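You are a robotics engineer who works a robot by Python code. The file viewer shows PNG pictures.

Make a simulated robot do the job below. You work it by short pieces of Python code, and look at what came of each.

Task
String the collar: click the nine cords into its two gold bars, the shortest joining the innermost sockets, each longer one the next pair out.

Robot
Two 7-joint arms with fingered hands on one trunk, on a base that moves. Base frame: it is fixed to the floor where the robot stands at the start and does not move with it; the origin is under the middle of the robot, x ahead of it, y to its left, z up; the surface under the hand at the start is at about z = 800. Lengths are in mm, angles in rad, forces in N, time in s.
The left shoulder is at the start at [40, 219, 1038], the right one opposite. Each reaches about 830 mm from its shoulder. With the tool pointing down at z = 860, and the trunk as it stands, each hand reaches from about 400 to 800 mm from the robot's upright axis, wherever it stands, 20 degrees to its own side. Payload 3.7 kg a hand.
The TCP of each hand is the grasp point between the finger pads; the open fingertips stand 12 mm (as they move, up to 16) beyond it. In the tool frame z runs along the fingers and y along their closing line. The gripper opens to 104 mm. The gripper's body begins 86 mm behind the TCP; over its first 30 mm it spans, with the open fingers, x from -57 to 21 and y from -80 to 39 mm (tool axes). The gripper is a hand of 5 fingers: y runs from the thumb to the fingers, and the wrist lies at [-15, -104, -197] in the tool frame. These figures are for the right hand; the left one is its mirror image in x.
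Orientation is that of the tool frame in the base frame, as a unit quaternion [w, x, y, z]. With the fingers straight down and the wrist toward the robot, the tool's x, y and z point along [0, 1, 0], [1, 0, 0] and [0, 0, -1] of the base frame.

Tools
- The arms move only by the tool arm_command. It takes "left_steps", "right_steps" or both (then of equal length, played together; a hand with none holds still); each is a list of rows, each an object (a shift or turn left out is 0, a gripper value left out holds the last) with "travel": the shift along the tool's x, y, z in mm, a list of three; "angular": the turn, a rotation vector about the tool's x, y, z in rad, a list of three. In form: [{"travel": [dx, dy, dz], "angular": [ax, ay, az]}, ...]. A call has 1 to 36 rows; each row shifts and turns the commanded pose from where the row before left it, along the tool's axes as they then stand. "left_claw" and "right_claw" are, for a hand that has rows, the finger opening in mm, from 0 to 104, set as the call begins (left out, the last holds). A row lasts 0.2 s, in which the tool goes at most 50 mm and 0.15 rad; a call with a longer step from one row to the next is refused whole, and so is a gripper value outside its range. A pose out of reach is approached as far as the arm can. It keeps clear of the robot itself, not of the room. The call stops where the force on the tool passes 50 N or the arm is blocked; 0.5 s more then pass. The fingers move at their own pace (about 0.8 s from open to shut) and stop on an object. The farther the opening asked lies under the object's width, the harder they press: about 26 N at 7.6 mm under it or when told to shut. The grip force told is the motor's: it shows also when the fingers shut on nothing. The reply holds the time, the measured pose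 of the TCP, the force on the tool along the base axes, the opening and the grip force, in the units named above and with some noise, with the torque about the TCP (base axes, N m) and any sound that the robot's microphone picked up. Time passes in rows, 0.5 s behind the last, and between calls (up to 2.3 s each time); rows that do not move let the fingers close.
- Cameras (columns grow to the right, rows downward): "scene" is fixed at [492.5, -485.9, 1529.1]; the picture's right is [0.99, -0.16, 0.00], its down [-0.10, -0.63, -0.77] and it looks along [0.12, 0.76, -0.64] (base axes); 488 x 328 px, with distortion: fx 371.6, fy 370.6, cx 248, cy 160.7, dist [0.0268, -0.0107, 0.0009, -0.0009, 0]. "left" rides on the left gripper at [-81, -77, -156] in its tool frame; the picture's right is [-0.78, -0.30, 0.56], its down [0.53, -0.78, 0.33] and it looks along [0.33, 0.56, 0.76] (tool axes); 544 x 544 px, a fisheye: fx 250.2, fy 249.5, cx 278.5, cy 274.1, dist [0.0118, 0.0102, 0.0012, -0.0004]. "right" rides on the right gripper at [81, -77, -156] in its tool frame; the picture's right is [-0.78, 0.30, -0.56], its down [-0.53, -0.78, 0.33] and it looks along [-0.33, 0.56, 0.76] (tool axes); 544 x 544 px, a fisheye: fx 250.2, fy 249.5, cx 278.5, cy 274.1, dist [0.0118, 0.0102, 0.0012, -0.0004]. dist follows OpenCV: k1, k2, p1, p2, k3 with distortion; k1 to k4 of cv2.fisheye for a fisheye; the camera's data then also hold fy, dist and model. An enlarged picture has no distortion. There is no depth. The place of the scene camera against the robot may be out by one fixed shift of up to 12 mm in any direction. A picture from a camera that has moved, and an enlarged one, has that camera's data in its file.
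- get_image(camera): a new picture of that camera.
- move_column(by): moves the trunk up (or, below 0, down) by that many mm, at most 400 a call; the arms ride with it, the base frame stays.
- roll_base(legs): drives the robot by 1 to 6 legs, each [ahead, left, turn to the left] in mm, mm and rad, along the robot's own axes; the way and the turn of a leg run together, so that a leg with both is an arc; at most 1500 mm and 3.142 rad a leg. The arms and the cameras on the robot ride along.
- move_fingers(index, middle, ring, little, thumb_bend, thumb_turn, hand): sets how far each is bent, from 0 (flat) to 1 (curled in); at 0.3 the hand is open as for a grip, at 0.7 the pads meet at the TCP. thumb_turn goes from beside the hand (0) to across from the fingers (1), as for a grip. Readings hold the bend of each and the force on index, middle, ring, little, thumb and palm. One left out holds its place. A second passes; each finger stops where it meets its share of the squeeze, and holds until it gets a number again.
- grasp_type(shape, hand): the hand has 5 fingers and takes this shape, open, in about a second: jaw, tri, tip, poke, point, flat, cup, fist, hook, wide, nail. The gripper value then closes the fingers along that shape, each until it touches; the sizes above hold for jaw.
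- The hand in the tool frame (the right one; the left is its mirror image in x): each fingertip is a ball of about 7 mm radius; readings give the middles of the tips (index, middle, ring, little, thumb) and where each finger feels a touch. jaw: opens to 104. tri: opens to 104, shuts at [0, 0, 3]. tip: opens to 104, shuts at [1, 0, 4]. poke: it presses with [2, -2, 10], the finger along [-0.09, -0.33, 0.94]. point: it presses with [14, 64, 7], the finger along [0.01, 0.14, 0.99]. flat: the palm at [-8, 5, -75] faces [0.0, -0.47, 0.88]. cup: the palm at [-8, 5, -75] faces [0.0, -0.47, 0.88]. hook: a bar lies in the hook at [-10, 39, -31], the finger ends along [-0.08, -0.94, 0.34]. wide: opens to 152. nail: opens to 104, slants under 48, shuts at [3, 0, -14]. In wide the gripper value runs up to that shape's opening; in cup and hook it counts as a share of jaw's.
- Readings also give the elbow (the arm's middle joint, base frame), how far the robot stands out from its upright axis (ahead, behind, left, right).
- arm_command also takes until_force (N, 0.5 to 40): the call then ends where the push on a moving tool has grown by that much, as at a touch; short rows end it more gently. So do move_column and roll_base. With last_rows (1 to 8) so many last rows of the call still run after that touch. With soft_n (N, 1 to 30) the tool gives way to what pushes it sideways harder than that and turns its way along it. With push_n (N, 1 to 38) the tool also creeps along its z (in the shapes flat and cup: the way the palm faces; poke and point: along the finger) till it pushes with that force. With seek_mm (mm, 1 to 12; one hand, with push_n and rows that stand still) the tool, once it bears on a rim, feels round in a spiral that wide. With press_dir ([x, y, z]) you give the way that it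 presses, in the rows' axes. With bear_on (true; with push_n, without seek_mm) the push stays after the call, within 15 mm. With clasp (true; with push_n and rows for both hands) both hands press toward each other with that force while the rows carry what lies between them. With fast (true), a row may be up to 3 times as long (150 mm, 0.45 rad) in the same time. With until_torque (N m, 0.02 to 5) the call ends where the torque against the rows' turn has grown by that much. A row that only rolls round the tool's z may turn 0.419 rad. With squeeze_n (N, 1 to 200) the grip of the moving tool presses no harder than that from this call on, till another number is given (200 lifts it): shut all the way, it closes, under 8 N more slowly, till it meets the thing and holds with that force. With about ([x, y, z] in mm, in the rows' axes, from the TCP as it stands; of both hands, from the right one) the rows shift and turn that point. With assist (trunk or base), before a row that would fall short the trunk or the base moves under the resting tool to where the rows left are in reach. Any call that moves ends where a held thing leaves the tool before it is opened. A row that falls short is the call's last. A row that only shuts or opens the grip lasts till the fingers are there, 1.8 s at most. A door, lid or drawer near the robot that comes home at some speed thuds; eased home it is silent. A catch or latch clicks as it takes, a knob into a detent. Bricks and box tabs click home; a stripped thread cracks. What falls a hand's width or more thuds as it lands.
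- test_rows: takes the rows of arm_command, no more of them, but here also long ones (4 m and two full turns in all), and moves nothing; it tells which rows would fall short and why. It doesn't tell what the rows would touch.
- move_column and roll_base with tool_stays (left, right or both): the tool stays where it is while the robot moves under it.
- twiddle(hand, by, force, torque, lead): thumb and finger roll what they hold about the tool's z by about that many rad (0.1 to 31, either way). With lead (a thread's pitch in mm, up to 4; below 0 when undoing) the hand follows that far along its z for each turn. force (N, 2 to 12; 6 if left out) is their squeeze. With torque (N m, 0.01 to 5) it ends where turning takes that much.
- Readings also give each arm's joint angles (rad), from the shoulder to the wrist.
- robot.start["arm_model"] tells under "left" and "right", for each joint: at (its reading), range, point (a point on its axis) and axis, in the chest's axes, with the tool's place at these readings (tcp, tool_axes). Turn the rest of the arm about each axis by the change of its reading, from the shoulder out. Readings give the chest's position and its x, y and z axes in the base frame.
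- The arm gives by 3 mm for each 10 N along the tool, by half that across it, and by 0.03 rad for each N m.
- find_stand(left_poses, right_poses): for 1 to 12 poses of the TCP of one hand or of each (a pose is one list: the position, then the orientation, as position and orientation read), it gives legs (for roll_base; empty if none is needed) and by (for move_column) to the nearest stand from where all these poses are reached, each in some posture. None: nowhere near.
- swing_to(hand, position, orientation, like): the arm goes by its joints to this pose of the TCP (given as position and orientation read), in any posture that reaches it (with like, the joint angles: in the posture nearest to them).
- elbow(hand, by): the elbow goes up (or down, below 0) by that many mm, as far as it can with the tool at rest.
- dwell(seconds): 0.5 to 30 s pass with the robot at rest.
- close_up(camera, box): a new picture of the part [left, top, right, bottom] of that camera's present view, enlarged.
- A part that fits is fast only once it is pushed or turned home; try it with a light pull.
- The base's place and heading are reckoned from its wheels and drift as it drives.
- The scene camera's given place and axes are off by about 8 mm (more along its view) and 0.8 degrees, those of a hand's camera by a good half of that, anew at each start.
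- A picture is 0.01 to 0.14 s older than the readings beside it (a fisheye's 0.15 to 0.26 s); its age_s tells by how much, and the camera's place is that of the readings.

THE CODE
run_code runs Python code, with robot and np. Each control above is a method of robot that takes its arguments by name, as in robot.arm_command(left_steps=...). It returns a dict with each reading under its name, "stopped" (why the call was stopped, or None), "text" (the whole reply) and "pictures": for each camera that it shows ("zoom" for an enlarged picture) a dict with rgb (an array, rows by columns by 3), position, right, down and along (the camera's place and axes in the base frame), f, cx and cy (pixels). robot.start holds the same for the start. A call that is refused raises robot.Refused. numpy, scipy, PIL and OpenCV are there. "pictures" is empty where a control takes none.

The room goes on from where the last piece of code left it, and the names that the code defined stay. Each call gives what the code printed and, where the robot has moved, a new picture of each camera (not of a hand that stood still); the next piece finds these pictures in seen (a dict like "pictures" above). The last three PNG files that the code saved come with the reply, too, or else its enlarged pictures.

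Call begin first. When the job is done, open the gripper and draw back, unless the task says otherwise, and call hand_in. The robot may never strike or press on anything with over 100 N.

Request:
begin()

```text
The code runs in /workdir/runs/start0.
t: 0.0
left_position: [388.1, 436.9, 1117.9]
left_orientation: [0.001, 0.707, 0.707, 0.0]
left_contact_force: [0.0, 0.6, 0.4]
left_ft_torque: [0.01, -0.02, 0.03]
left_width: 103.8
left_finger_force: 0.1
left_shape: jaw
left_bend: [0.3, 0.3, 0.3, 0.3, 0.3, 0.97]
left_finger forces: [0.0, 0.1, 0.0, 0.0, 0.0, 0.0]
left_fingertips: [[-5.6, 58.3, 3.0], [10.7, 58.8, 4.5], [28.1, 60.0, -0.4], [42.8, 57.7, -19.5], [0.1, -59.9, 1.8]]
left_joint angles: [0.178, 1.977, 0.398, 1.684, 1.92, -1.433, 0.262]
left_elbow: [36.1, 505.2, 1174.1]
right_position: [424.3, 41.2, 1082.7]
right_orientation: [0.0, 0.707, 0.707, -0.002]
right_contact_force: [-0.4, 0.5, 0.1]
right_ft_torque: [-0.01, 0.05, 0.01]
right_width: 103.6
right_finger_force: 0.1
right_shape: jaw
right_bend: [0.3, 0.3, 0.3, 0.3, 0.3, 0.97]
right_finger forces: [0.1, 0.0, 0.0, 0.1, 0.0, 0.0]
right_fingertips: [[5.2, 58.0, 3.0], [-11.8, 59.5, 3.9], [-28.2, 58.4, 0.3], [-43.2, 56.5, -19.0], [0.0, -58.2, 1.8]]
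right_joint angles: [2.108, 0.19, -1.361, 1.656, -1.662, 1.768, -1.693]
right_elbow: [308.8, -257.5, 1207.3]
trunk travel left (down, up): [-275.0, 196.0]
robot x, y, heading: [-4.1, 0.3, -0.002]
stands out: [500.0, 409.0, 580.0, 317.0]
chest position: [0.5, 3.0, 1037.4]
chest axes: [[1.0, 0.0, -0.0007], [0.0, 1.0, -0.0021], [0.0007, 0.0021, 1.0]]
at 0 s; pictures: scene, right, left
```

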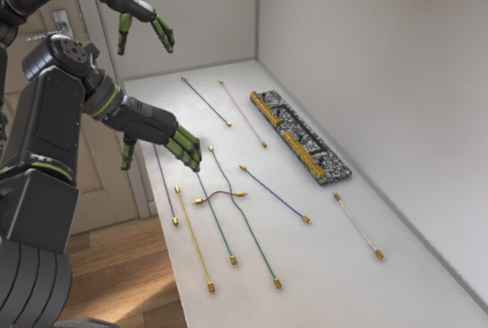

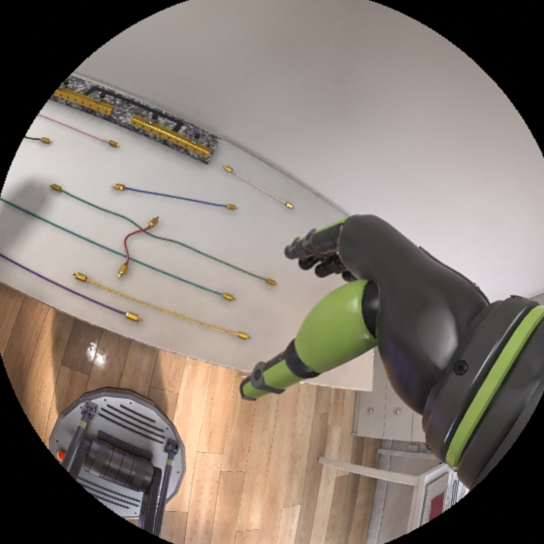

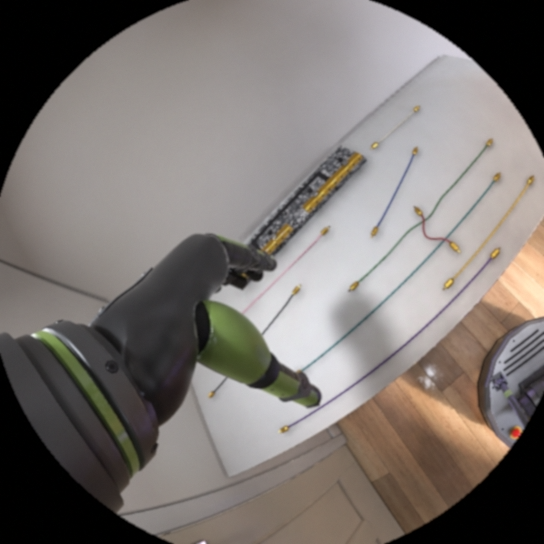

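```python
import cv2, time
from PIL import Image
print(robot.start.keys())
for c in ['scene','left','right']:
    p=robot.start['pictures'][c]
    print(c,{k:(v if k!='rgb' else v.shape) for k,v in p.items()})
z1=robot.close_up(camera='scene',box=[235,80,365,195])
z2=robot.close_up(camera='right',box=[40,60,240,180])
z3=robot.close_up(camera='scene',box=[140,60,400,310])
print({k:(v if k!='rgb' else v.shape) for k,v in z1['pictures']['zoom'].items()})
print(robot.start['arm_model'])
```

```text
dict_keys(['stopped', 'text', 't', 'left_position', 'left_orientation', 'left_contact_force', 'left_ft_torque', 'left_width', 'left_finger_force', 'left_shape', 'left_bend', 'left_finger forces', 'left_fingertips', 'left_joint angles', 'left_elbow', 'right_position', 'right_orientation', 'right_contact_force', 'right_ft_torque', 'right_width', 'right_finger_force', 'right_shape', 'right_bend', 'right_finger forces', 'right_fingertips', 'right_joint angles', 'right_elbow', 'trunk travel left (down, up)', 'robot x, y, heading', 'stands out', 'chest position', 'chest axes', 'pictures', 'arm_model'])
scene {'position': array([ 492.5, -485.9, 1529.1]), 'right': array([ 0.9872, -0.1593,  0.    ]), 'down': array([-0.1024, -0.6346, -0.766 ]), 'along': array([ 0.1221,  0.7563, -0.6428]), 'f': 371.6, 'cx': 248.0, 'cy': 160.7, 'fy': 370.6, 'dist': array([ 0.0268, -0.0107,  0.0009, -0.0009,  0.    ]), 'model': 'radial', 'age_s': 0.11, 'rgb': (328, 488, 3)}
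left {'position': array([ 308.7,  356. , 1274.9]), 'right': array([-0.2968, -0.777 , -0.5551]), 'down': array([-0.777 ,  0.5344, -0.3327]), 'along': array([ 0.5551,  0.3326, -0.7624]), 'f': 250.2, 'cx': 278.5, 'cy': 274.1, 'fy': 249.5, 'dist': array([ 0.0118,  0.0102,  0.0012, -0.0004]), 'model': 'fisheye', 'age_s': 0.191, 'rgb': (544, 544, 3)}
right {'position': array([ 347. ,  121.3, 1237.7]), 'right': array([ 0.2961, -0.7756,  0.5575]), 'down': array([-0.7774, -0.5348, -0.3311]), 'along': array([ 0.5549, -0.3354, -0.7612]), 'f': 250.2, 'cx': 278.5, 'cy': 274.1, 'fy': 249.5, 'dist': array([ 0.0118,  0.0102,  0.0012, -0.0004]), 'model': 'fisheye', 'age_s': 0.238, 'rgb': (544, 544, 3)}
{'position': array([ 492.5, -485.9, 1529.1]), 'right': array([ 0.9872, -0.1593,  0.    ]), 'down': array([-0.1024, -0.6346, -0.766 ]), 'along': array([ 0.1221,  0.7563, -0.6428]), 'f': 1056.1, 'cx': 96.4, 'cy': 229.7, 'age_s': 0.11, 'rgb': (327, 488, 3)}
{'left': {'at': [0.17855, 1.97816, 0.39741, 1.68459, 1.92039, -1.43292, 0.26215], 'range': [[-1.15192, 2.96706], [-0.40143, 2.56563], [-2.56563, 2.56563], [0.03491, 2.51327], [-2.86234, 2.86234], [-2.00713, 2.00713], [-3.00197, 3.00197]], 'point': [[39.3, 148.5, 0.9], [39.3, 217.0, 1.1], [32.6, 304.3, 38.3], [33.8, 504.9, 135.6], [113.6, 498.6, 188.2], [282.2, 447.4, 281.0], [315.3, 447.5, 237.1]], 'axis': [[0.0, -1.0, -0.0021], [0.984, -0.0004, 0.1783], [0.0706, -0.9174, -0.3917], [0.5318, 0.3669, -0.7633], [-0.8465, 0.2576, -0.466], [-0.2063, -0.9655, -0.159], [-0.6025, -0.0027, 0.7981]], 'slides': [False, False, False, False, False, False, False], 'tcp': [386.8, 433.0, 83.8], 'tool_axes': [[-0.0007, 1.0, 0.0029], [1.0, 0.0006, 0.0009], [0.0009, 0.0029, -1.0]]}, 'right': {'at': [2.10923, 0.18972, -1.36066, 1.65702, -1.66138, 1.76732, -1.69367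], 'range': [[-1.15192, 2.96706], [-0.40143, 2.56563], [-2.56563, 2.56563], [0.03491, 2.51327], [-2.86234, 2.86234], [-2.00713, 2.00713], [-3.00197, 3.00197]], 'point': [[39.3, -152.8, 0.3], [39.3, -221.3, 0.2], [119.5, -239.3, 48.1], [307.7, -262.3, 165.4], [322.5, -173.3, 197.6], [318.3, 20.4, 243.7], [351.4, 20.5, 199.8]], 'axis': [[0.0, -1.0, -0.0021], [0.5133, 0.0018, -0.8582], [0.8428, -0.1897, 0.5037], [-0.5358, -0.2066, 0.8187], [-0.0216, 0.9726, 0.2313], [-0.7922, 0.1245, -0.5975], [0.6024, 0.0025, -0.7982]], 'slides': [False, False, False, False, False, False, False], 'tcp': [422.8, 36.0, 46.6], 'tool_axes': [[0.0001, 1.0, 0.0032], [1.0, -0.0001, 0.0007], [0.0007, 0.0032, -1.0]]}}
at 0 s; pictures: 002_zoom.png, 003_zoom.png, 004_zoom.png
```

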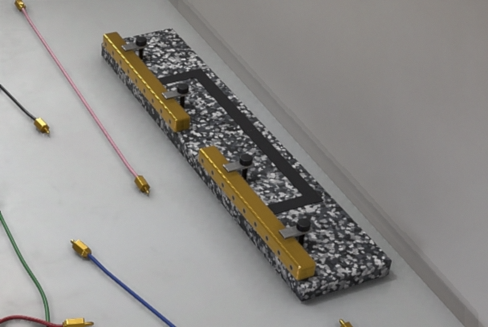

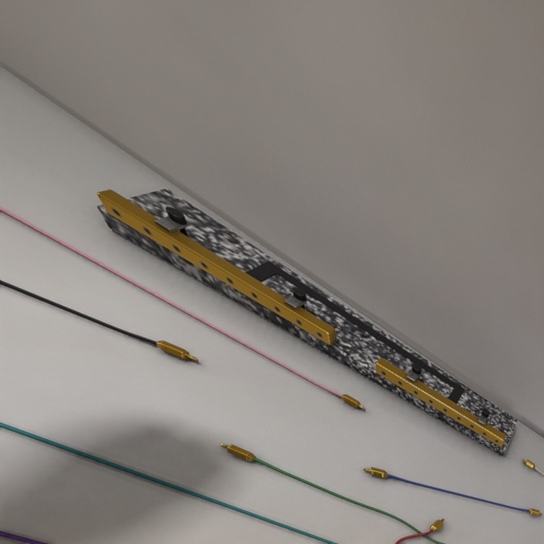

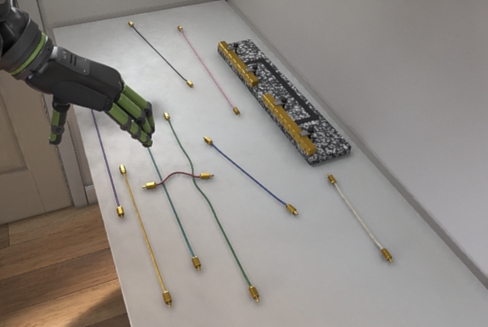

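```python
z4=robot.close_up(camera='right',box=[125,100,225,170])
z5=robot.close_up(camera='right',box=[100,200,180,290])
z6=robot.close_up(camera='scene',box=[275,125,355,190])
for z in (z2,z4,z5,z6): print({k:(v if k!='rgb' else v.shape) for k,v in z['pictures']['zoom'].items()})
```

```text
{'position': array([ 347. ,  121.3, 1237.7]), 'right': array([ 0.2961, -0.7756,  0.5575]), 'down': array([-0.7774, -0.5348, -0.3311]), 'along': array([ 0.5549, -0.3354, -0.7612]), 'f': 274.4, 'cx': 588.4, 'cy': 588.4, 'age_s': 0.238, 'rgb': (544, 544, 3)}
{'position': array([ 347. ,  121.3, 1237.7]), 'right': array([ 0.2961, -0.7756,  0.5575]), 'down': array([-0.7774, -0.5348, -0.3311]), 'along': array([ 0.5549, -0.3354, -0.7612]), 'f': 870.9, 'cx': 744.2, 'cy': 890.9, 'age_s': 0.238, 'rgb': (544, 544, 3)}
{'position': array([ 347. ,  121.3, 1237.7]), 'right': array([ 0.2961, -0.7756,  0.5575]), 'down': array([-0.7774, -0.5348, -0.3311]), 'along': array([ 0.5549, -0.3354, -0.7612]), 'f': 1155.3, 'cx': 1023.0, 'cy': 440.7, 'age_s': 0.238, 'rgb': (544, 544, 3)}
{'position': array([ 492.5, -485.9, 1529.1]), 'right': array([ 0.9872, -0.1593,  0.    ]), 'down': array([-0.1024, -0.6346, -0.766 ]), 'along': array([ 0.1221,  0.7563, -0.6428]), 'f': 1868.8, 'cx': -92.6, 'cy': 179.7, 'age_s': 0.11, 'rgb': (327, 488, 3)}
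at 0 s; pictures: 005_zoom.png, 006_zoom.png, 007_zoom.png
```

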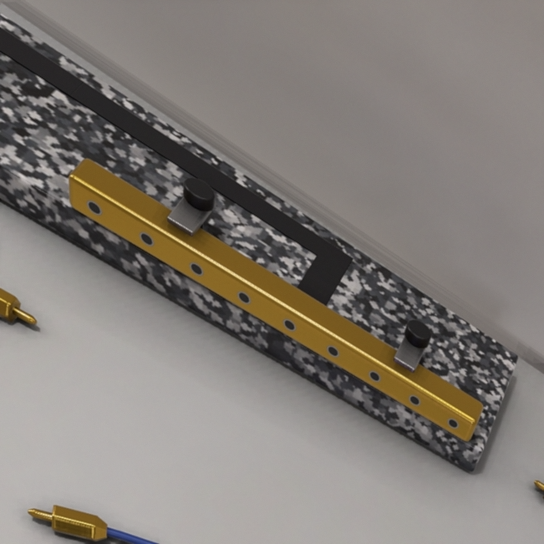

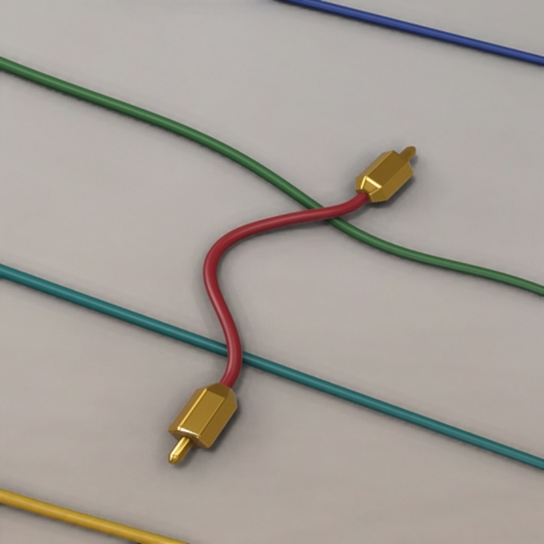

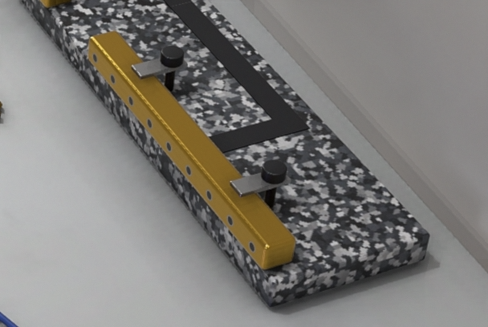

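```python
from scipy.spatial.transform import Rotation as Rot
from scipy.optimize import least_squares
def camR(p): return np.array([p['right'],p['down'],p['along']])
def proj(p,X):
    X=np.asarray(X,float); sh=X.shape[:-1]; X=X.reshape(-1,3)
    c=(X-p['position'])@camR(p).T
    m=p.get('model'); fx=p['f']; fy=p.get('fy',fx)
    if m=='fisheye':
        r=np.hypot(c[:,0],c[:,1]); th=np.arctan2(r,c[:,2]); k=p['dist']
        td=th*(1+k[0]*th**2+k[1]*th**4+k[2]*th**6+k[3]*th**8)
        x=c[:,0]/np.maximum(r,1e-9)*td; y=c[:,1]/np.maximum(r,1e-9)*td
    else:
        x=c[:,0]/c[:,2]; y=c[:,1]/c[:,2]
        if m=='radial':
            k1,k2,p1,p2,k3=p['dist']; r2=x*x+y*y; d=1+k1*r2+k2*r2**2+k3*r2**3
            x,y=x*d+2*p1*x*y+p2*(r2+2*x*x), y*d+p1*(r2+2*y*y)+2*p2*x*y
    return np.stack([fx*x+p['cx'],fy*y+p['cy']],-1).reshape(sh+(2,))
def ray(p,uv):
    m=p.get('model'); fx=p['f']; fy=p.get('fy',fx)
    x=(uv[0]-p['cx'])/fx; y=(uv[1]-p['cy'])/fy
    if m=='fisheye':
        td=np.hypot(x,y); th=td; k=p['dist']
        for i in range(20): th=td/(1+k[0]*th**2+k[1]*th**4+k[2]*th**6+k[3]*th**8)
        c=np.array([x/td*np.sin(th),y/td*np.sin(th),np.cos(th)])
    else:
        if m=='radial':
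            q=cv2.undistortPoints(np.array([[[x,y]]],float),np.eye(3),np.array(p['dist']))[0,0]; x,y=q
        c=np.array([x,y,1.]); c/=np.linalg.norm(c)
    return camR(p).T@c
def onz(p,uv,z):
    d=ray(p,uv); return p['position']+d*(z-p['position'][2])/d[2]
def tri(obs):
    A=np.zeros((3,3));b=np.zeros(3)
    for p,uv in obs:
        d=ray(p,uv);M=np.eye(3)-np.outer(d,d);A+=M;b+=M@p['position']
    X=np.linalg.solve(A,b)
    res=[np.linalg.norm(np.cross(X-p['position'],ray(p,uv))) for p,uv in obs]
    return X,np.round(res,2)
def ortho(p,z,x0,x1,y0,y1,s=1.0,grid=50):
    # picture: up = +x, left = +y
    xs=x1-np.arange(int((x1-x0)*s))/s; ys=y1-np.arange(int((y1-y0)*s))/s
    X,Y=np.meshgrid(xs,ys,indexing='ij')
    uv=proj(p,np.stack([X,Y,np.full_like(X,z)],-1)).astype(np.float32)
    im=cv2.remap(p['rgb'],uv[...,0],uv[...,1],cv2.INTER_CUBIC)
    if grid:
        for x in np.arange(np.ceil(x0/grid)*grid,x1,grid):
            r=int(round((x1-x)*s)); cv2.line(im,(0,r),(8,r),(255,0,0),1); cv2.putText(im,str(int(x)),(10,r+4),0,0.35,(255,0,0),1)
        for y in np.arange(np.ceil(y0/grid)*grid,y1,grid):
            c=int(round((y1-y)*s)); cv2.line(im,(c,0),(c,8),(255,0,0),1); cv2.putText(im,str(int(y)),(c-10,20),0,0.35,(255,0,0),1)
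    return im
def save(im,name): Image.fromarray(im).save(name)
S0=robot.start['pictures']
for name,(a,b,c) in dict(red1=((228,192),(154,221),(418,211)),yel_r=((211,288),(244,335),(531,180)),white_r=((380,256),(290,205),(417,109)),white_l=((336,197),(228,169),(375,146)),green_l=((211,149),(55,187),(354,287))).items():
    print(name,tri([(S0['right'],b),(S0['left'],c)]),tri([(S0['scene'],a),(S0['right'],b),(S0['left'],c)]))
save(ortho(S0['scene'],803,300,850,-350,700,1.0),'a.png')
save(ortho(S0['left'],803,300,850,-350,700,1.0),'b.png')
save(ortho(S0['right'],803,300,850,-350,700,1.0),'c.png')
```

```text
red1 (array([583.16856857, 213.01463918, 816.16675643]), array([7.5, 7.5])) (array([563.13246288, 212.97734331, 839.21316394]), array([12.1 , 14.45,  8.21]))
yel_r (array([487.0201157 , -43.45497447, 812.81978409]), array([6.16, 6.16])) (array([486.29972392, -44.5703156 , 811.38452167]), array([2.47, 7.34, 4.99]))
white_r (array([856.72513007, -20.62594107, 813.27985205]), array([8.55, 8.55])) (array([870.81408825, -25.42746274, 804.93171953]), array([ 5.63,  6.02, 11.39]))
white_l (array([821.17649195, 165.34716311, 814.88627223]), array([8.32, 8.32])) (array([831.48962758, 165.49402116, 810.1585729 ]), array([ 7.12,  5.08, 11.88]))
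green_l (array([518.34800036, 413.34063136, 820.52956146]), array([7.99, 7.99])) (array([519.78657565, 414.03004985, 822.49240753]), array([ 4.67,  6.01, 10.14]))
at 0 s; pictures: a.png, b.png, c.png
```

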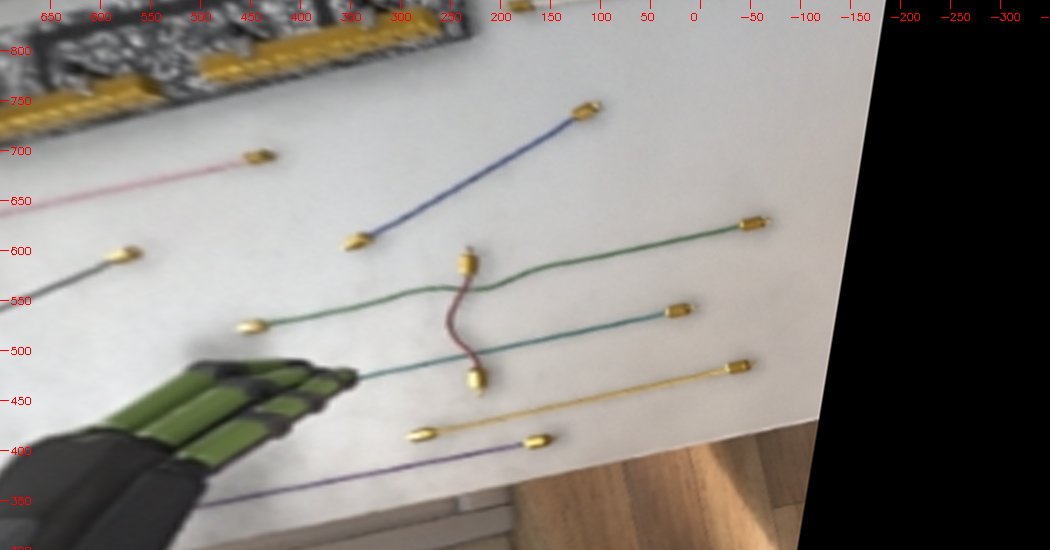

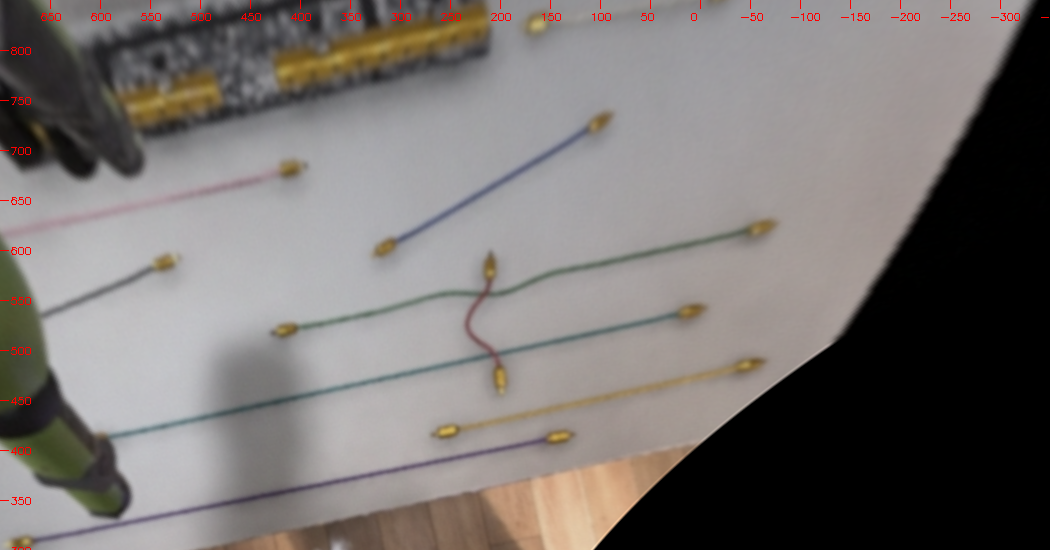

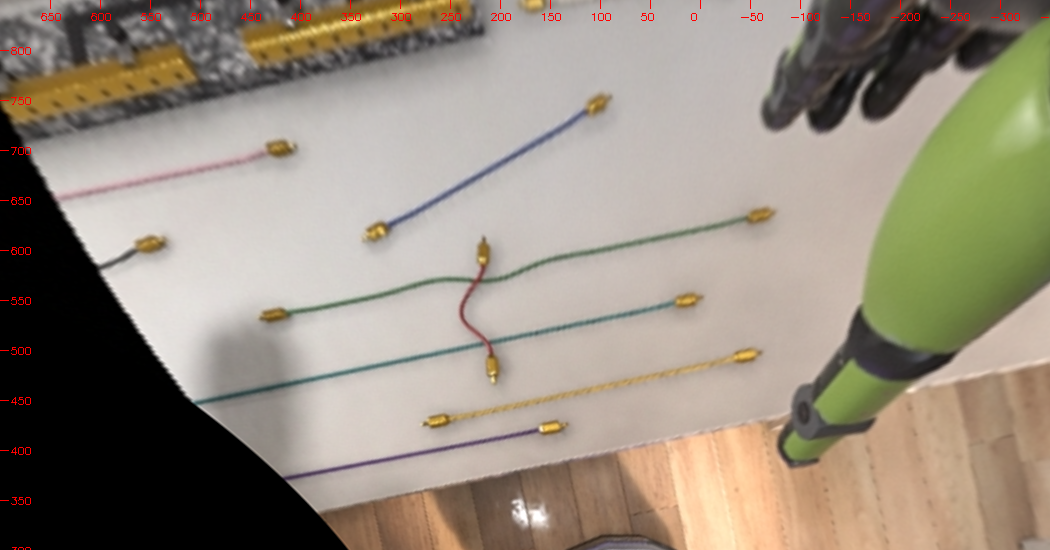

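```python
save(ortho(S0['scene'],808,200,1000,-150,1100,0.9),'a.png')
save(ortho(S0['left'],808,200,1000,-150,1100,0.9),'b.png')
```

```text
at 0 s; pictures: a.png, b.png
```

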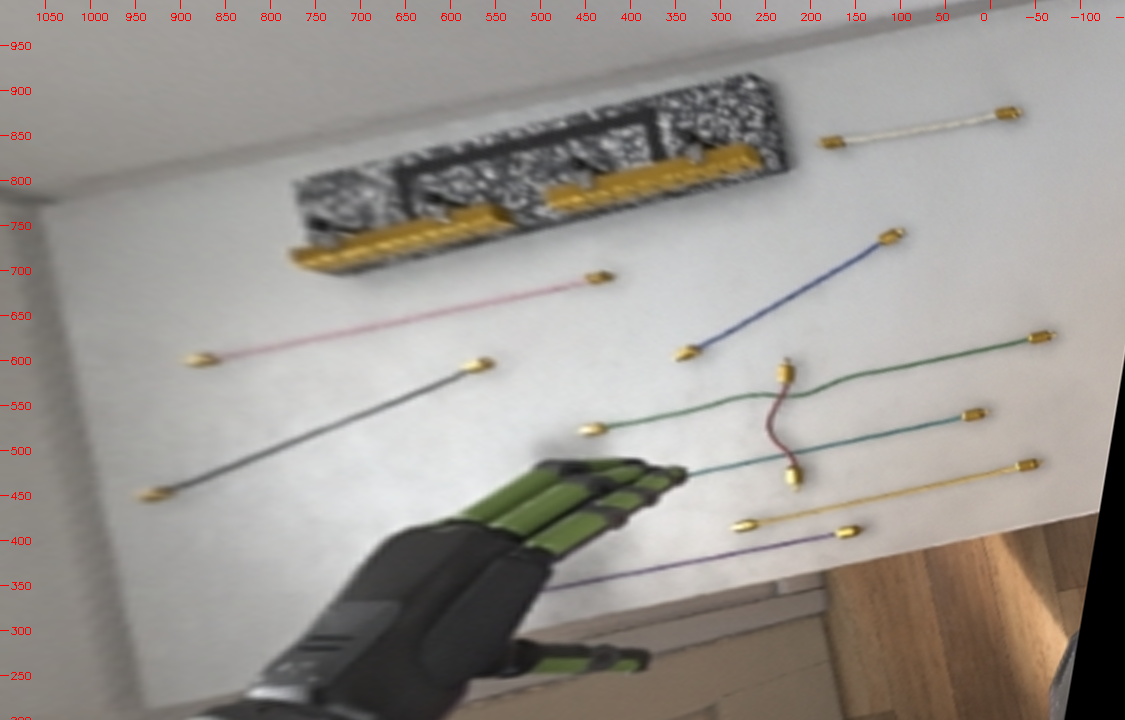

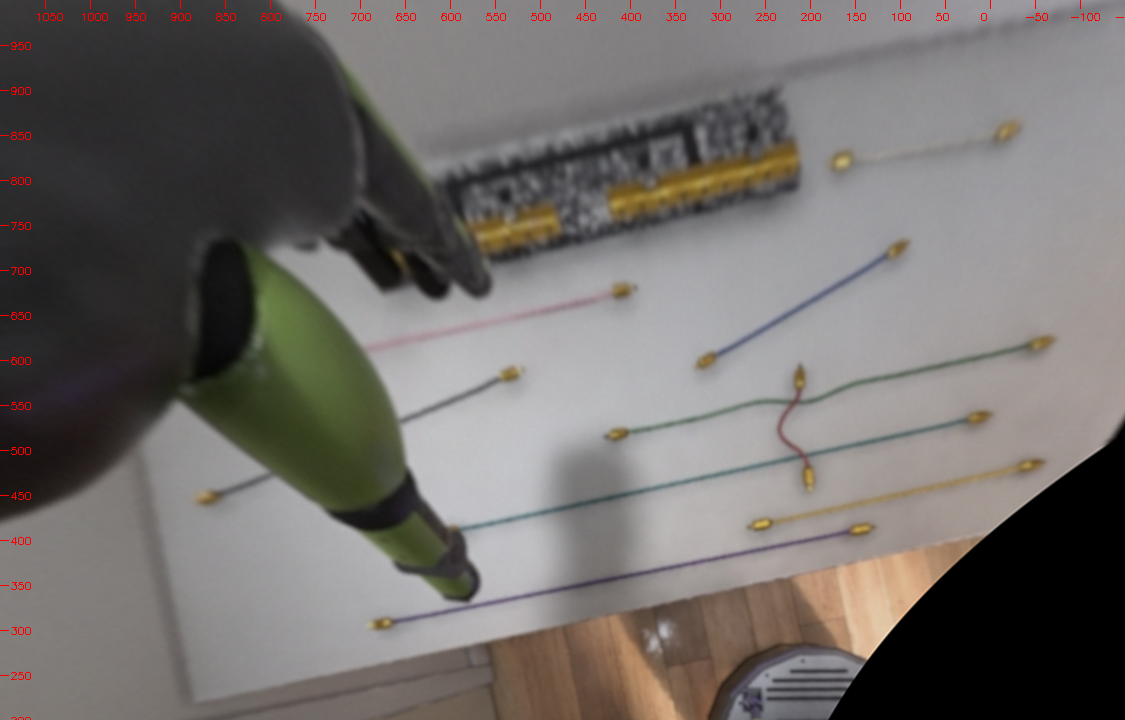

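```python
import datetime; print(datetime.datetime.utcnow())
np.set_printoptions(precision=2,suppress=True,linewidth=160)
Z={'travel':[0,0,0]}
for sh in ['tip','nail']:
    r=robot.grasp_type(shape=sh,hand='right')
    for w in [60,30,22,12,0]:
        r=robot.arm_command(right_steps=[Z]*3,right_claw=w)
        print(sh,w,r['right_width'],r['right_bend'],r['right_fingertips'])
        if w==12:
            save(r['pictures']['right']['rgb'],sh+'.png')
print(r['text'])
z=robot.close_up(camera='scene',box=[90,80,230,200])
save(z['pictures']['zoom']['rgb'],'z.png')
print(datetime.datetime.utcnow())
```

```text
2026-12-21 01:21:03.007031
tip 60 60.9 [0.46, 0.93, 0.95, 0.96, 0.46, 1.0] [[0.6, 36.0, 3.9], [-9.1, -3.5, -46.1], [-24.8, -7.6, -55.3], [-35.4, -7.7, -61.3], [0.3, -38.3, 2.0]]
tip 30 29.8 [0.58, 0.93, 0.95, 0.96, 0.59, 1.0] [[-0.1, 22.1, 3.9], [-9.1, -3.5, -46.1], [-24.8, -7.6, -55.3], [-36.9, -7.7, -62.4], [0.4, -22.9, 2.6]]
tip 22 19.5 [0.61, 0.93, 0.95, 0.96, 0.62, 1.0] [[0.5, 16.9, 4.6], [-9.1, -3.5, -46.1], [-24.8, -7.6, -55.3], [-35.6, -8.3, -61.3], [-0.1, -18.3, 3.0]]
tip 12 9.9 [0.65, 0.93, 0.95, 0.96, 0.66, 1.0] [[1.4, 12.1, 4.0], [-9.1, -3.5, -46.1], [-24.8, -7.6, -55.3], [-36.9, -8.0, -60.9], [0.1, -13.1, 3.1]]
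Traceback (most recent call last):
  File "code5", line 11, in <module>
    save(r['pictures']['right']['rgb'],sh+'.png')
         ~~~~~~~~~~~~~^^^^^^^^^
KeyError: 'right'
at 7 s; pictures: scene, right
```

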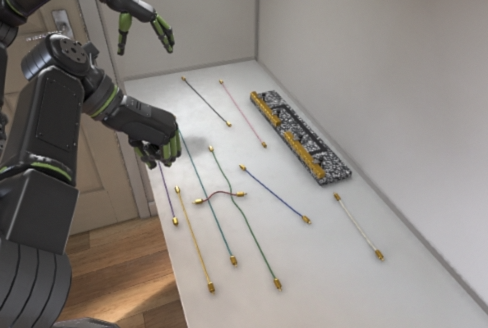

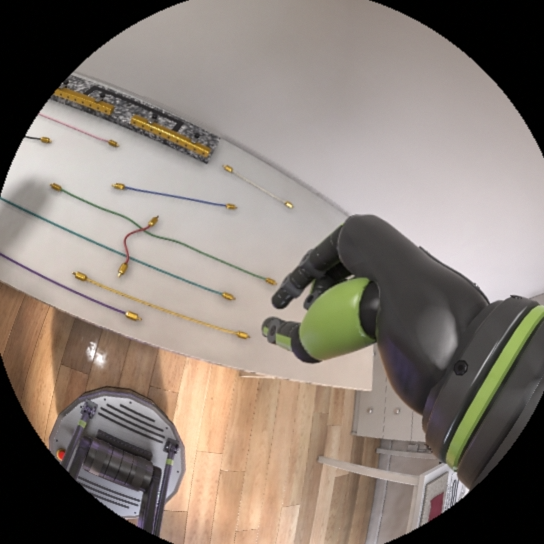

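```python
def zoomat(cam,X,half,p=None):
    if p is None: p=robot.get_image(camera=cam)['pictures'][cam]
    u,v=proj(p,X); H,W=p['rgb'].shape[:2]; hh=half*H/W
    u=np.clip(u,half,W-half); v=np.clip(v,hh,H-hh)
    z=robot.close_up(camera=cam,box=[int(round(u-half)),int(round(v-hh)),int(round(u+half)),int(round(v+hh))])
    return z['pictures']['zoom']
r=robot.dwell(seconds=0.5)
a=zoomat('right',r['right_position'],50)
b=zoomat('scene',np.array(r['right_position'])+[0,0,50],50)
r=robot.grasp_type(shape='nail',hand='right')
for w in [60,40,30,22,0,12]:
    r=robot.arm_command(right_steps=[Z]*3,right_claw=w)
    print(w,r['right_width'],r['right_bend'],r['right_fingertips'])
print(r['text'])
c=zoomat('right',r['right_position'],50)
d=zoomat('scene',np.array(r['right_position'])+[0,0,50],50)
save(np.hstack([a['rgb'],c['rgb']]),'a.png'); save(np.hstack([b['rgb'],d['rgb']]),'b.png')
```

```text
60 59.4 [0.51, 0.93, 0.95, 0.96, 0.38, 1.0] [[1.0, 36.7, -4.7], [-9.1, -3.5, -46.1], [-25.3, -6.8, -55.4], [-35.3, -8.1, -61.7], [0.2, -37.5, -6.0]]
40 40.6 [0.65, 0.93, 0.95, 0.96, 0.43, 1.0] [[2.2, 26.6, -14.4], [-9.1, -3.5, -46.1], [-24.9, -7.1, -54.7], [-37.0, -7.6, -60.8], [1.5, -28.6, -14.9]]
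30 29.1 [0.71, 0.93, 0.95, 0.96, 0.5, 1.0] [[2.3, 21.2, -13.2], [-9.1, -3.5, -46.1], [-24.9, -7.1, -54.7], [-35.6, -8.0, -61.8], [2.1, -23.0, -15.1]]
22 21.7 [0.72, 0.93, 0.95, 0.96, 0.5, 1.0] [[2.6, 18.5, -14.6], [-9.1, -3.5, -46.1], [-24.9, -7.1, -54.7], [-35.6, -7.9, -61.2], [3.0, -18.4, -15.1]]
0 0.2 [0.77, 0.96, 0.98, 0.99, 0.52, 1.0] [[4.3, 3.1, -14.0], [-8.1, -3.9, -50.9], [-24.9, -7.0, -59.6], [-35.4, -6.9, -66.0], [1.0, -4.3, -16.0]]
12 11.2 [0.73, 0.93, 0.95, 0.96, 0.5, 1.0] [[3.0, 12.2, -12.8], [-8.2, -3.9, -46.7], [-25.0, -8.6, -56.4], [-35.9, -8.5, -62.0], [2.0, -14.4, -15.2]]
t: 18.2
left_position: [387.7, 437.3, 1117.6]
left_orientation: [0.001, 0.707, 0.707, -0.001]
left_contact_force: [0.0, 0.2, -0.9]
left_mean force: [0.18, 0.08, 0.01]
left_ft_torque: [0.0, 0.0, -0.03]
left_width: 103.8
left_finger_force: 0.1
left_shape: jaw
left_bend: [0.3, 0.3, 0.3, 0.3, 0.3, 0.97]
left_finger forces: [0.0, 0.0, 0.0, 0.0, 0.1, 0.1]
left_fingertips: [[-5.6, 58.3, 3.0], [10.7, 58.8, 4.5], [28.1, 60.0, -0.4], [42.8, 57.7, -19.5], [0.1, -59.9, 1.8]]
left_joint angles: [0.18, 1.976, 0.396, 1.684, 1.92, -1.435, 0.262]
left_elbow: [36.3, 508.4, 1172.7]
right_position: [424.0, 40.0, 1083.6]
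right_orientation: [-0.001, 0.707, 0.707, -0.002]
right_contact_force: [1.0, 0.0, -0.9]
right_mean force: [-0.06, 0.15, 0.27]
right_ft_torque: [0.0, 0.03, 0.01]
right_width: 11.2
right_finger_force: 0.2
right_shape: nail
right_bend: [0.73, 0.93, 0.95, 0.96, 0.5, 1.0]
right_finger forces: [0.0, 0.0, 0.0, 0.1, 0.1, 0.2]
right_fingertips: [[3.0, 12.2, -12.8], [-8.2, -3.9, -46.7], [-25.0, -8.6, -56.4], [-35.9, -8.5, -62.0], [2.0, -14.4, -15.2]]
right_joint angles: [2.11, 0.192, -1.36, 1.66, -1.66, 1.77, -1.693]
right_elbow: [309.6, -263.3, 1202.5]
right joints allow a turn about the tool's z of: [1.222, -1.222]
trunk travel left (down, up): [-275.0, 196.0]
robot x, y, heading: [-4.1, 0.3, -0.002]
stands out: [480.0, 410.0, 580.0, 318.0]
chest position: [0.5, 3.0, 1037.4]
chest axes: [[1.0, 0.0, -0.0006], [0.0, 1.0, -0.0021], [0.0006, 0.0021, 1.0]]
at 18 s; pictures: scene, a.png, b.png
```

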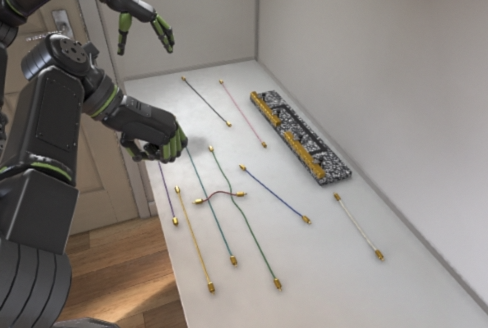

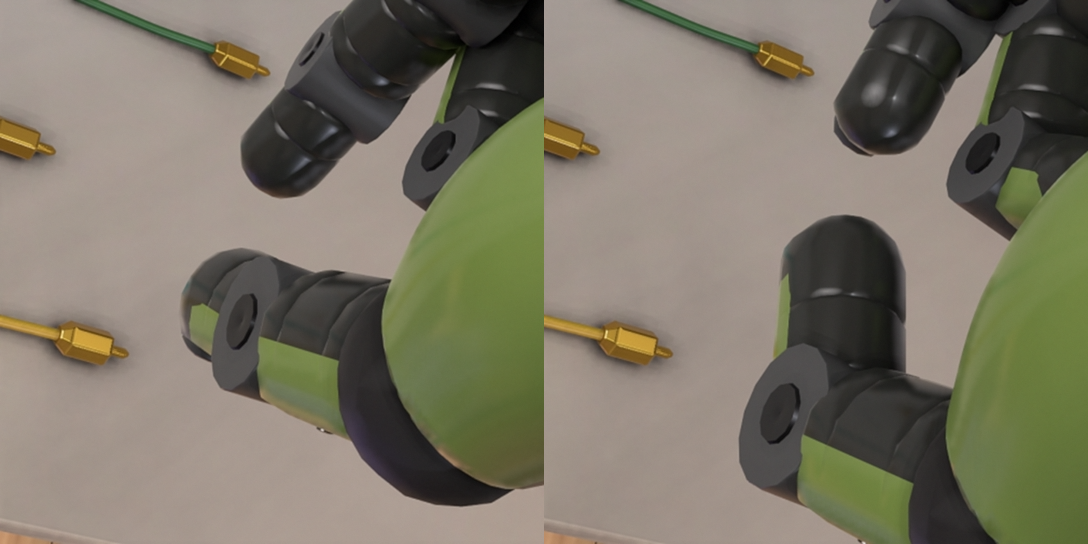

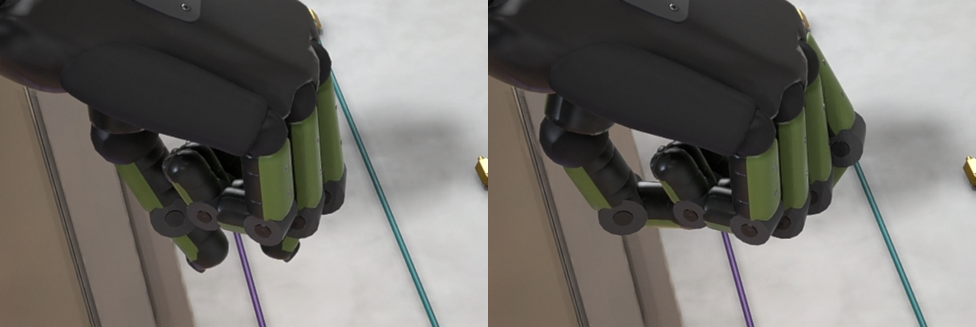

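```python
r=robot.grasp_type(shape='tip',hand='right'); r=robot.grasp_type(shape='tip',hand='left')
r=robot.arm_command(right_steps=[Z]*3,left_steps=[Z]*3,right_claw=30,left_claw=30)
pl=robot.get_image(camera='left')['pictures']['left']; pr=robot.get_image(camera='right')['pictures']['right']
def persp(p,look,up=(0,0,1),f=300,W=700,H=700):
    a=np.array(look,float)-p['position']; a/=np.linalg.norm(a); rt=np.cross(a,up); rt/=np.linalg.norm(rt); dn=np.cross(a,rt)
    u,v=np.meshgrid(np.arange(W)-W/2,np.arange(H)-H/2)
    X=p['position']+100*(a+u[...,None]/f*rt+v[...,None]/f*dn)
    uv=proj(p,X).astype(np.float32)
    return dict(position=p['position'],right=rt,down=dn,along=a,f=f,cx=W/2,cy=H/2,rgb=cv2.remap(p['rgb'],uv[...,0],uv[...,1],cv2.INTER_CUBIC))
save(ortho(pl,0,-600,1200,-1000,1300,0.4,grid=100),'a.png')
save(ortho(pr,0,-600,1200,-1300,1000,0.4,grid=100),'b.png')
```

```text
at 23 s; pictures: scene, right, left, a.png, b.png
```

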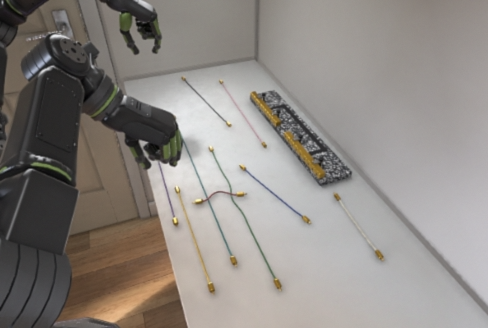

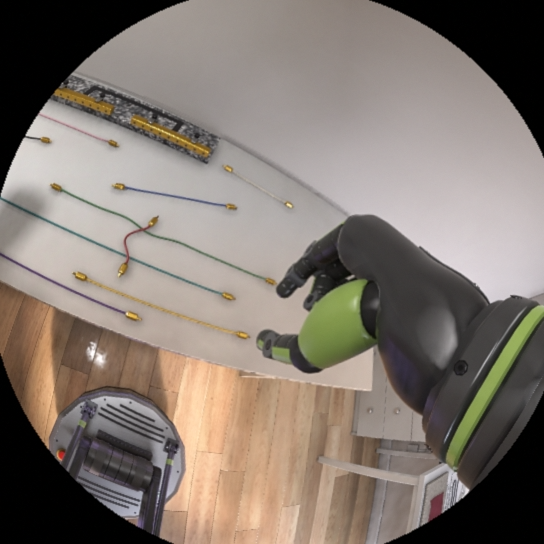

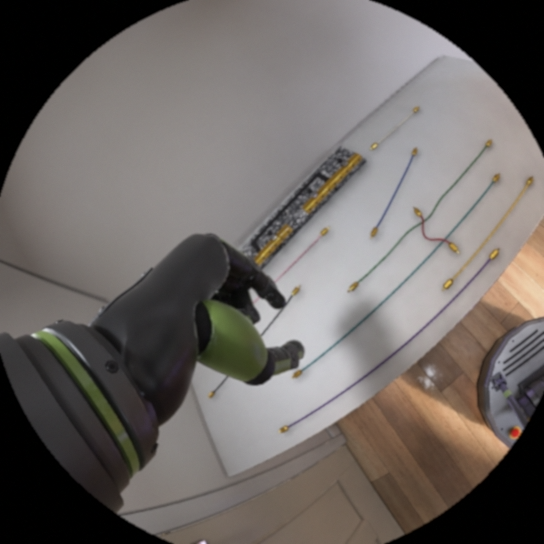

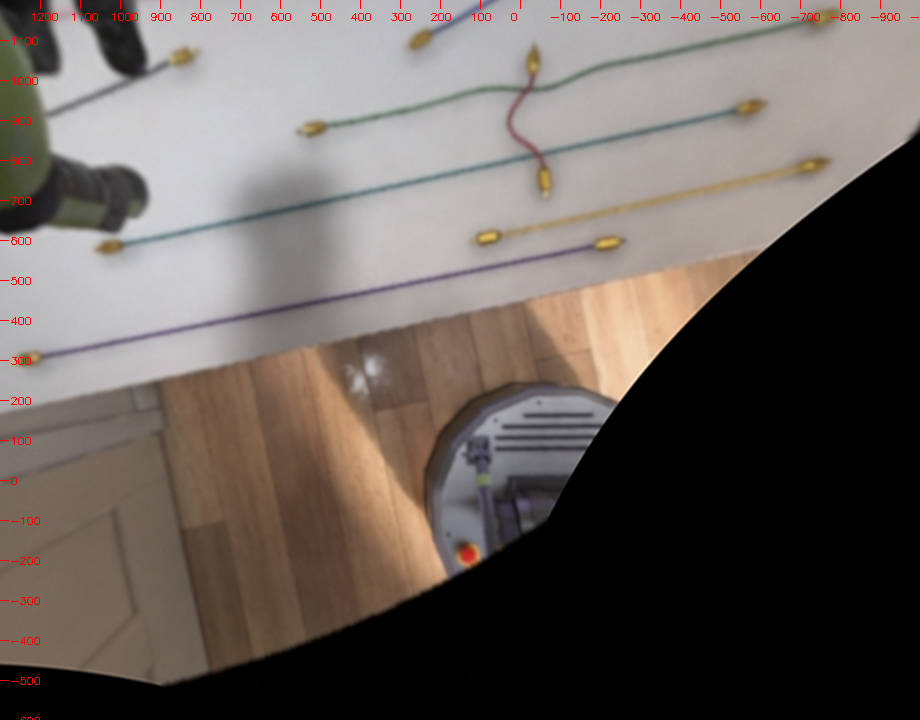

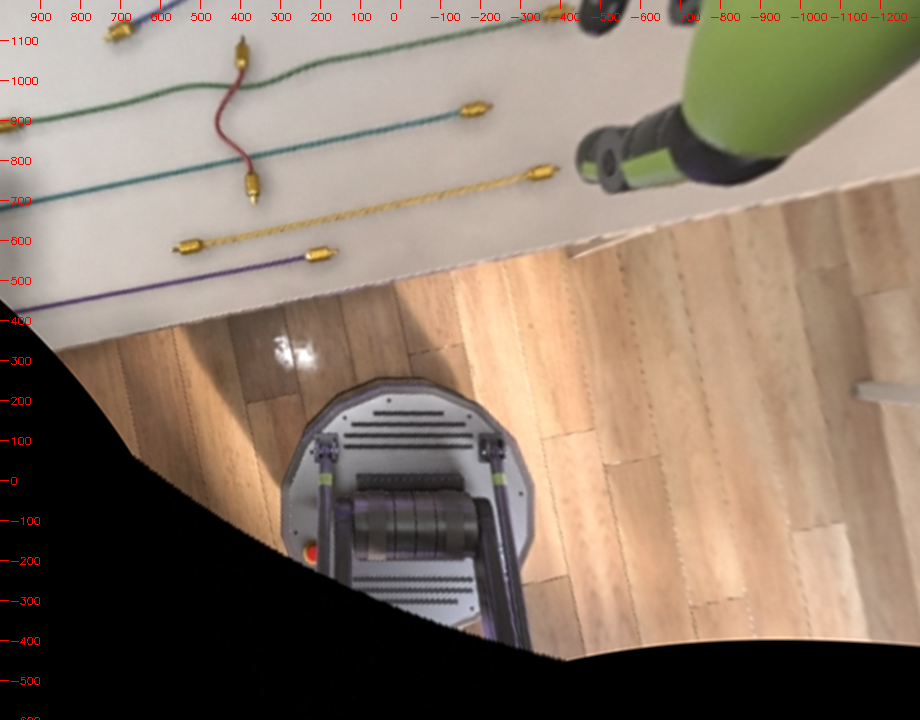

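```python
AM=robot.start['arm_model']
def q2R(q): return Rot.from_quat([q[1],q[2],q[3],q[0]]).as_matrix()
def R2q(R):
    x,y,z,w=Rot.from_matrix(R).as_quat(); return [float(w),float(x),float(y),float(z)]
def rv(v): return Rot.from_rotvec(v).as_matrix()
def fk(h,q,pts=False):
    m=AM[h]; R=np.eye(3); p=np.zeros(3); P=[]
    for i in range(7):
        a=np.array(m['axis'][i]); a=a/np.linalg.norm(a); c=np.array(m['point'][i])
        P.append(R@c+p)
        Ri=rv(a*(q[i]-m['at'][i])); pi=c-Ri@c
        p=R@pi+p; R=R@Ri
    T=R@np.array(m['tcp'])+p; RT=R@np.array(m['tool_axes']).T
    return (T,RT,np.array(P)) if pts else (T,RT)
def ik(h,T,R,q0,wq=3.0,qref=None):
    rg=np.array(AM[h]['range']); mid=rg.mean(1); hw=(rg[:,1]-rg[:,0])/2
    def f(q):
        t,r=fk(h,q); 
        reg=wq*((q-mid)/hw)**3 if qref is None else wq*(q-qref)
        return np.r_[t-T,300*Rot.from_matrix(r@R.T).as_rotvec(),reg]
    s=least_squares(f,np.clip(q0,rg[:,0]+.06,rg[:,1]-.06),bounds=(rg[:,0]+.05,rg[:,1]-.05),max_nfev=80)
    return s.x,np.linalg.norm(s.fun[:6]),np.min(np.minimum(s.x-rg[:,0],rg[:,1]-s.x))
def toolR(h,phi,tilt=0.0,lean=0.0):
    # phi: heading of the pin (rad); tilt: fingers lean toward the pin direction; lean: about the pin axis
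    d=np.array([np.cos(phi),np.sin(phi),0]); z=np.array([0,0,-1.])
    zt=z*np.cos(tilt)+d*np.sin(tilt); dd=d*np.cos(tilt)-z*np.sin(tilt)
    x=-dd if h=='right' else dd
    R=np.array([x,np.cross(zt,x),zt]).T
    return rv(d*lean)@R
rng=np.random.default_rng(0)
def ikall(h,T,R,n=8):
    rg=np.array(AM[h]['range']); out=[]
    for i in range(n):
        q,e,m=ik(h,T,R,rng.uniform(rg[:,0],rg[:,1])*0.7)
        if e<2 and not any(np.abs(q-o[0]).max()<0.2 for o in out): out.append((q,e,m))
    return out
for T,phi,tilt in [((680,-50,-215),0,0),((680,-50,-215),0,20),((680,-250,-215),0,20),((680,100,-215),0,20),((450,-200,-230),-90,20),((450,-200,-230),0,20)]:
    print(T,phi,tilt)
    for q,e,m in ikall('right',np.array(T),toolR('right',np.radians(phi),np.radians(tilt))):
        P=fk('right',q,True)[2]
        print('   ',q,round(m,2),'elbow',P[3].round(),'wrist',P[5].round())
```

```text
(680, -50, -215) 0 0
(680, -50, -215) 0 20
    [ 1.38  0.15 -1.05  0.64  1.57 -1.17 -1.36] 0.56 elbow [ 351. -253.  -51.] wrist [ 627. -154.  -25.]
    [ 1.47  0.19 -1.38  0.64 -1.26  1.06  1.76] 0.59 elbow [ 353. -261.  -28.] wrist [ 627. -154.  -25.]
    [ 1.72 -0.35  2.27  0.64  1.69  1.21  1.07] 0.05 elbow [ 341. -126.   34.] wrist [ 627. -154.  -25.]
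(680, -250, -215) 0 20
    [ 1.38  0.4  -0.88  0.47  1.61 -1.39 -1.74] 0.43 elbow [ 335. -331.  -43.] wrist [ 627. -354.  -25.]
    [ 1.48  0.44 -1.34  0.47 -1.11  1.29  1.37] 0.43 elbow [ 333. -339.  -23.] wrist [ 627. -354.  -25.]
(680, 100, -215) 0 20
(450, -200, -230) -90 20
    [ 1.68  0.76 -1.84  2.18  0.83 -1.59  1.36] 0.33 elbow [ 281. -427.   20.] wrist [ 346. -147.  -40.]
(450, -200, -230) 0 20
    [ 1.2   1.14 -1.26  1.98 -1.44  0.94  2.17] 0.53 elbow [ 180. -502.  -48.] wrist [ 397. -304.  -40.]
    [ 0.98  1.1  -0.98  1.98  1.62 -1.05 -0.96] 0.54 elbow [ 178. -496.  -80.] wrist [ 397. -304.  -40.]
    [-0.85  2.26  0.47  1.98 -0.57  0.36  1.6 ] 0.3 elbow [ 209. -460.  124.] wrist [ 397. -304.  -40.]
at 23 s; pictures: none, as the robot has not moved
```

```python
last={}
def upd(r):
    last.clear(); last.update(r); return r
def chest(r=None):
    r=r or last
    return np.array(r['chest position']),np.array(r['chest axes']).T
def ikb(h,T,R,q0,**k):
    c,A=chest(); return ik(h,A.T@(np.array(T,float)-c),A.T@R,np.array(q0,float),**k)
upd(robot.dwell(seconds=0.5))
T=[420,-200,1050]; R=toolR('right',np.radians(-20),np.radians(10))
q,e,m=ikb('right',T,R,[0.98,1.1,-0.98,1.98,1.62,-1.05,-0.96]); print(q,e,m,fk('right',q,True)[2].round())
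for Tl,phi,tilt in [((680,50,-215),0,20),((450,200,-230),90,20),((450,200,-230),0,20),((450,200,10),20,10)]:
    print(Tl,phi,tilt)
    for q_,e,m in ikall('left',np.array(Tl),toolR('left',np.radians(phi),np.radians(tilt)),12):
        P=fk('left',q_,True)[2]
        print('   ',q_,round(m,2),'elbow',P[3].round(),'wrist',P[5].round())
r=upd(robot.swing_to(hand='right',position=T,orientation=R2q(R),like=list(q)))
print(r['text'])
```

```text
[ 1.88  1.05 -1.23  1.87  1.97 -1.42 -0.33] 0.010949864467593018 0.5875021759957864 [[  39. -153.    0.]
 [  39. -221.    0.]
 [  84. -304.   14.]
 [ 203. -487.   58.]
 [ 264. -435.  111.]
 [ 365. -295.  209.]
 [ 384. -266.  166.]]
(680, 50, -215) 0 20
    [ 1.47  0.2  -1.38  0.65 -1.25  1.06  1.76] 0.6 elbow [353. 260. -27.] wrist [627. 154. -25.]
    [ 1.37  0.16 -1.04  0.65  1.57 -1.17 -1.36] 0.56 elbow [351. 251. -51.] wrist [627. 154. -25.]
(450, 200, -230) 90 20
    [ 0.41 -0.09 -0.21  2.19 -0.44 -1.96 -0.2 ] 0.05 elbow [ 183.  185. -281.] wrist [346. 147. -40.]
    [-1.1   2.52  0.86  2.19  0.95 -1.32  1.57] 0.05 elbow [282. 390. 111.] wrist [346. 147. -39.]
    [ 1.66  0.78 -1.83  2.19  0.82 -1.59  1.35] 0.33 elbow [278. 426.  19.] wrist [346. 147. -40.]
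(450, 200, -230) 0 20
    [ 0.96  1.1  -0.96  1.97  1.63 -1.05 -0.97] 0.54 elbow [175. 493. -79.] wrist [397. 304. -40.]
    [ 1.2   1.15 -1.25  1.97 -1.43  0.93  2.15] 0.54 elbow [177. 499. -46.] wrist [397. 304. -40.]
    [-0.73  2.52  0.17  1.97 -2.71 -0.35 -2.43] 0.05 elbow [227. 400. 181.] wrist [397. 305. -40.]
(450, 200, 10) 20 10
    [ 2.75 -0.35  2.51  1.77  1.2   1.41  1.02] 0.05 elbow [169. 118. 274.] wrist [396. 292. 207.]
    [ 1.85  1.   -1.25  1.77  1.94 -1.41 -0.4 ] 0.59 elbow [218. 473.  60.] wrist [396. 291. 207.]
    [ 2.11  1.02 -1.59  1.77 -1.07  1.28  2.68] 0.32 elbow [197. 476.  96.] wrist [396. 291. 207.]
    [-0.45  2.29  0.72  1.77 -0.63  0.97  2.38] 0.28 elbow [147. 447. 193.] wrist [396. 291. 207.]
t: 29.2
left_position: [387.5, 435.7, 1119.4]
left_orientation: [0.001, 0.707, 0.707, 0.0]
left_contact_force: [0.4, 0.4, 0.7]
left_ft_torque: [-0.01, 0.0, -0.04]
left_width: 32.0
left_finger_force: 0.2
left_shape: tip
left_bend: [0.59, 0.93, 0.95, 0.96, 0.58, 1.0]
left_finger forces: [0.1, 0.0, 0.1, 0.1, 0.0, 0.0]
left_fingertips: [[-0.4, 21.9, 4.1], [8.5, -3.4, -46.8], [25.2, -7.6, -54.5], [36.2, -7.6, -61.8], [-0.1, -22.7, 3.2]]
left_joint angles: [0.183, 1.974, 0.394, 1.688, 1.918, -1.435, 0.265]
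left_elbow: [34.3, 506.6, 1174.2]
right_position: [420.2, -198.8, 1050.8]
right_orientation: [0.087, 0.171, 0.981, -0.014]
right_contact_force: [-0.5, 0.3, -0.3]
right_ft_torque: [0.01, -0.01, 0.01]
right_width: 29.5
right_finger_force: 0.0
right_shape: tip
right_bend: [0.58, 0.93, 0.95, 0.96, 0.59, 1.0]
right_finger forces: [0.0, 0.0, 0.1, 0.0, 0.0, 0.0]
right_fingertips: [[0.4, 22.5, 3.9], [-8.2, -3.9, -46.7], [-23.1, -7.1, -55.9], [-37.0, -7.8, -61.0], [-0.2, -22.7, 2.8]]
right_joint angles: [1.819, 1.045, -1.162, 1.878, 1.946, -1.443, -0.319]
right_elbow: [208.2, -486.0, 1090.0]
trunk travel left (down, up): [-275.0, 196.0]
robot x, y, heading: [-4.1, 0.3, -0.002]
stands out: [472.0, 409.0, 579.0, 558.0]
chest position: [0.5, 0.7, 1038.9]
chest axes: [[1.0, 0.0, -0.0004], [0.0, 1.0, -0.0006], [0.0004, 0.0006, 1.0]]
at 29 s; pictures: scene, right
```

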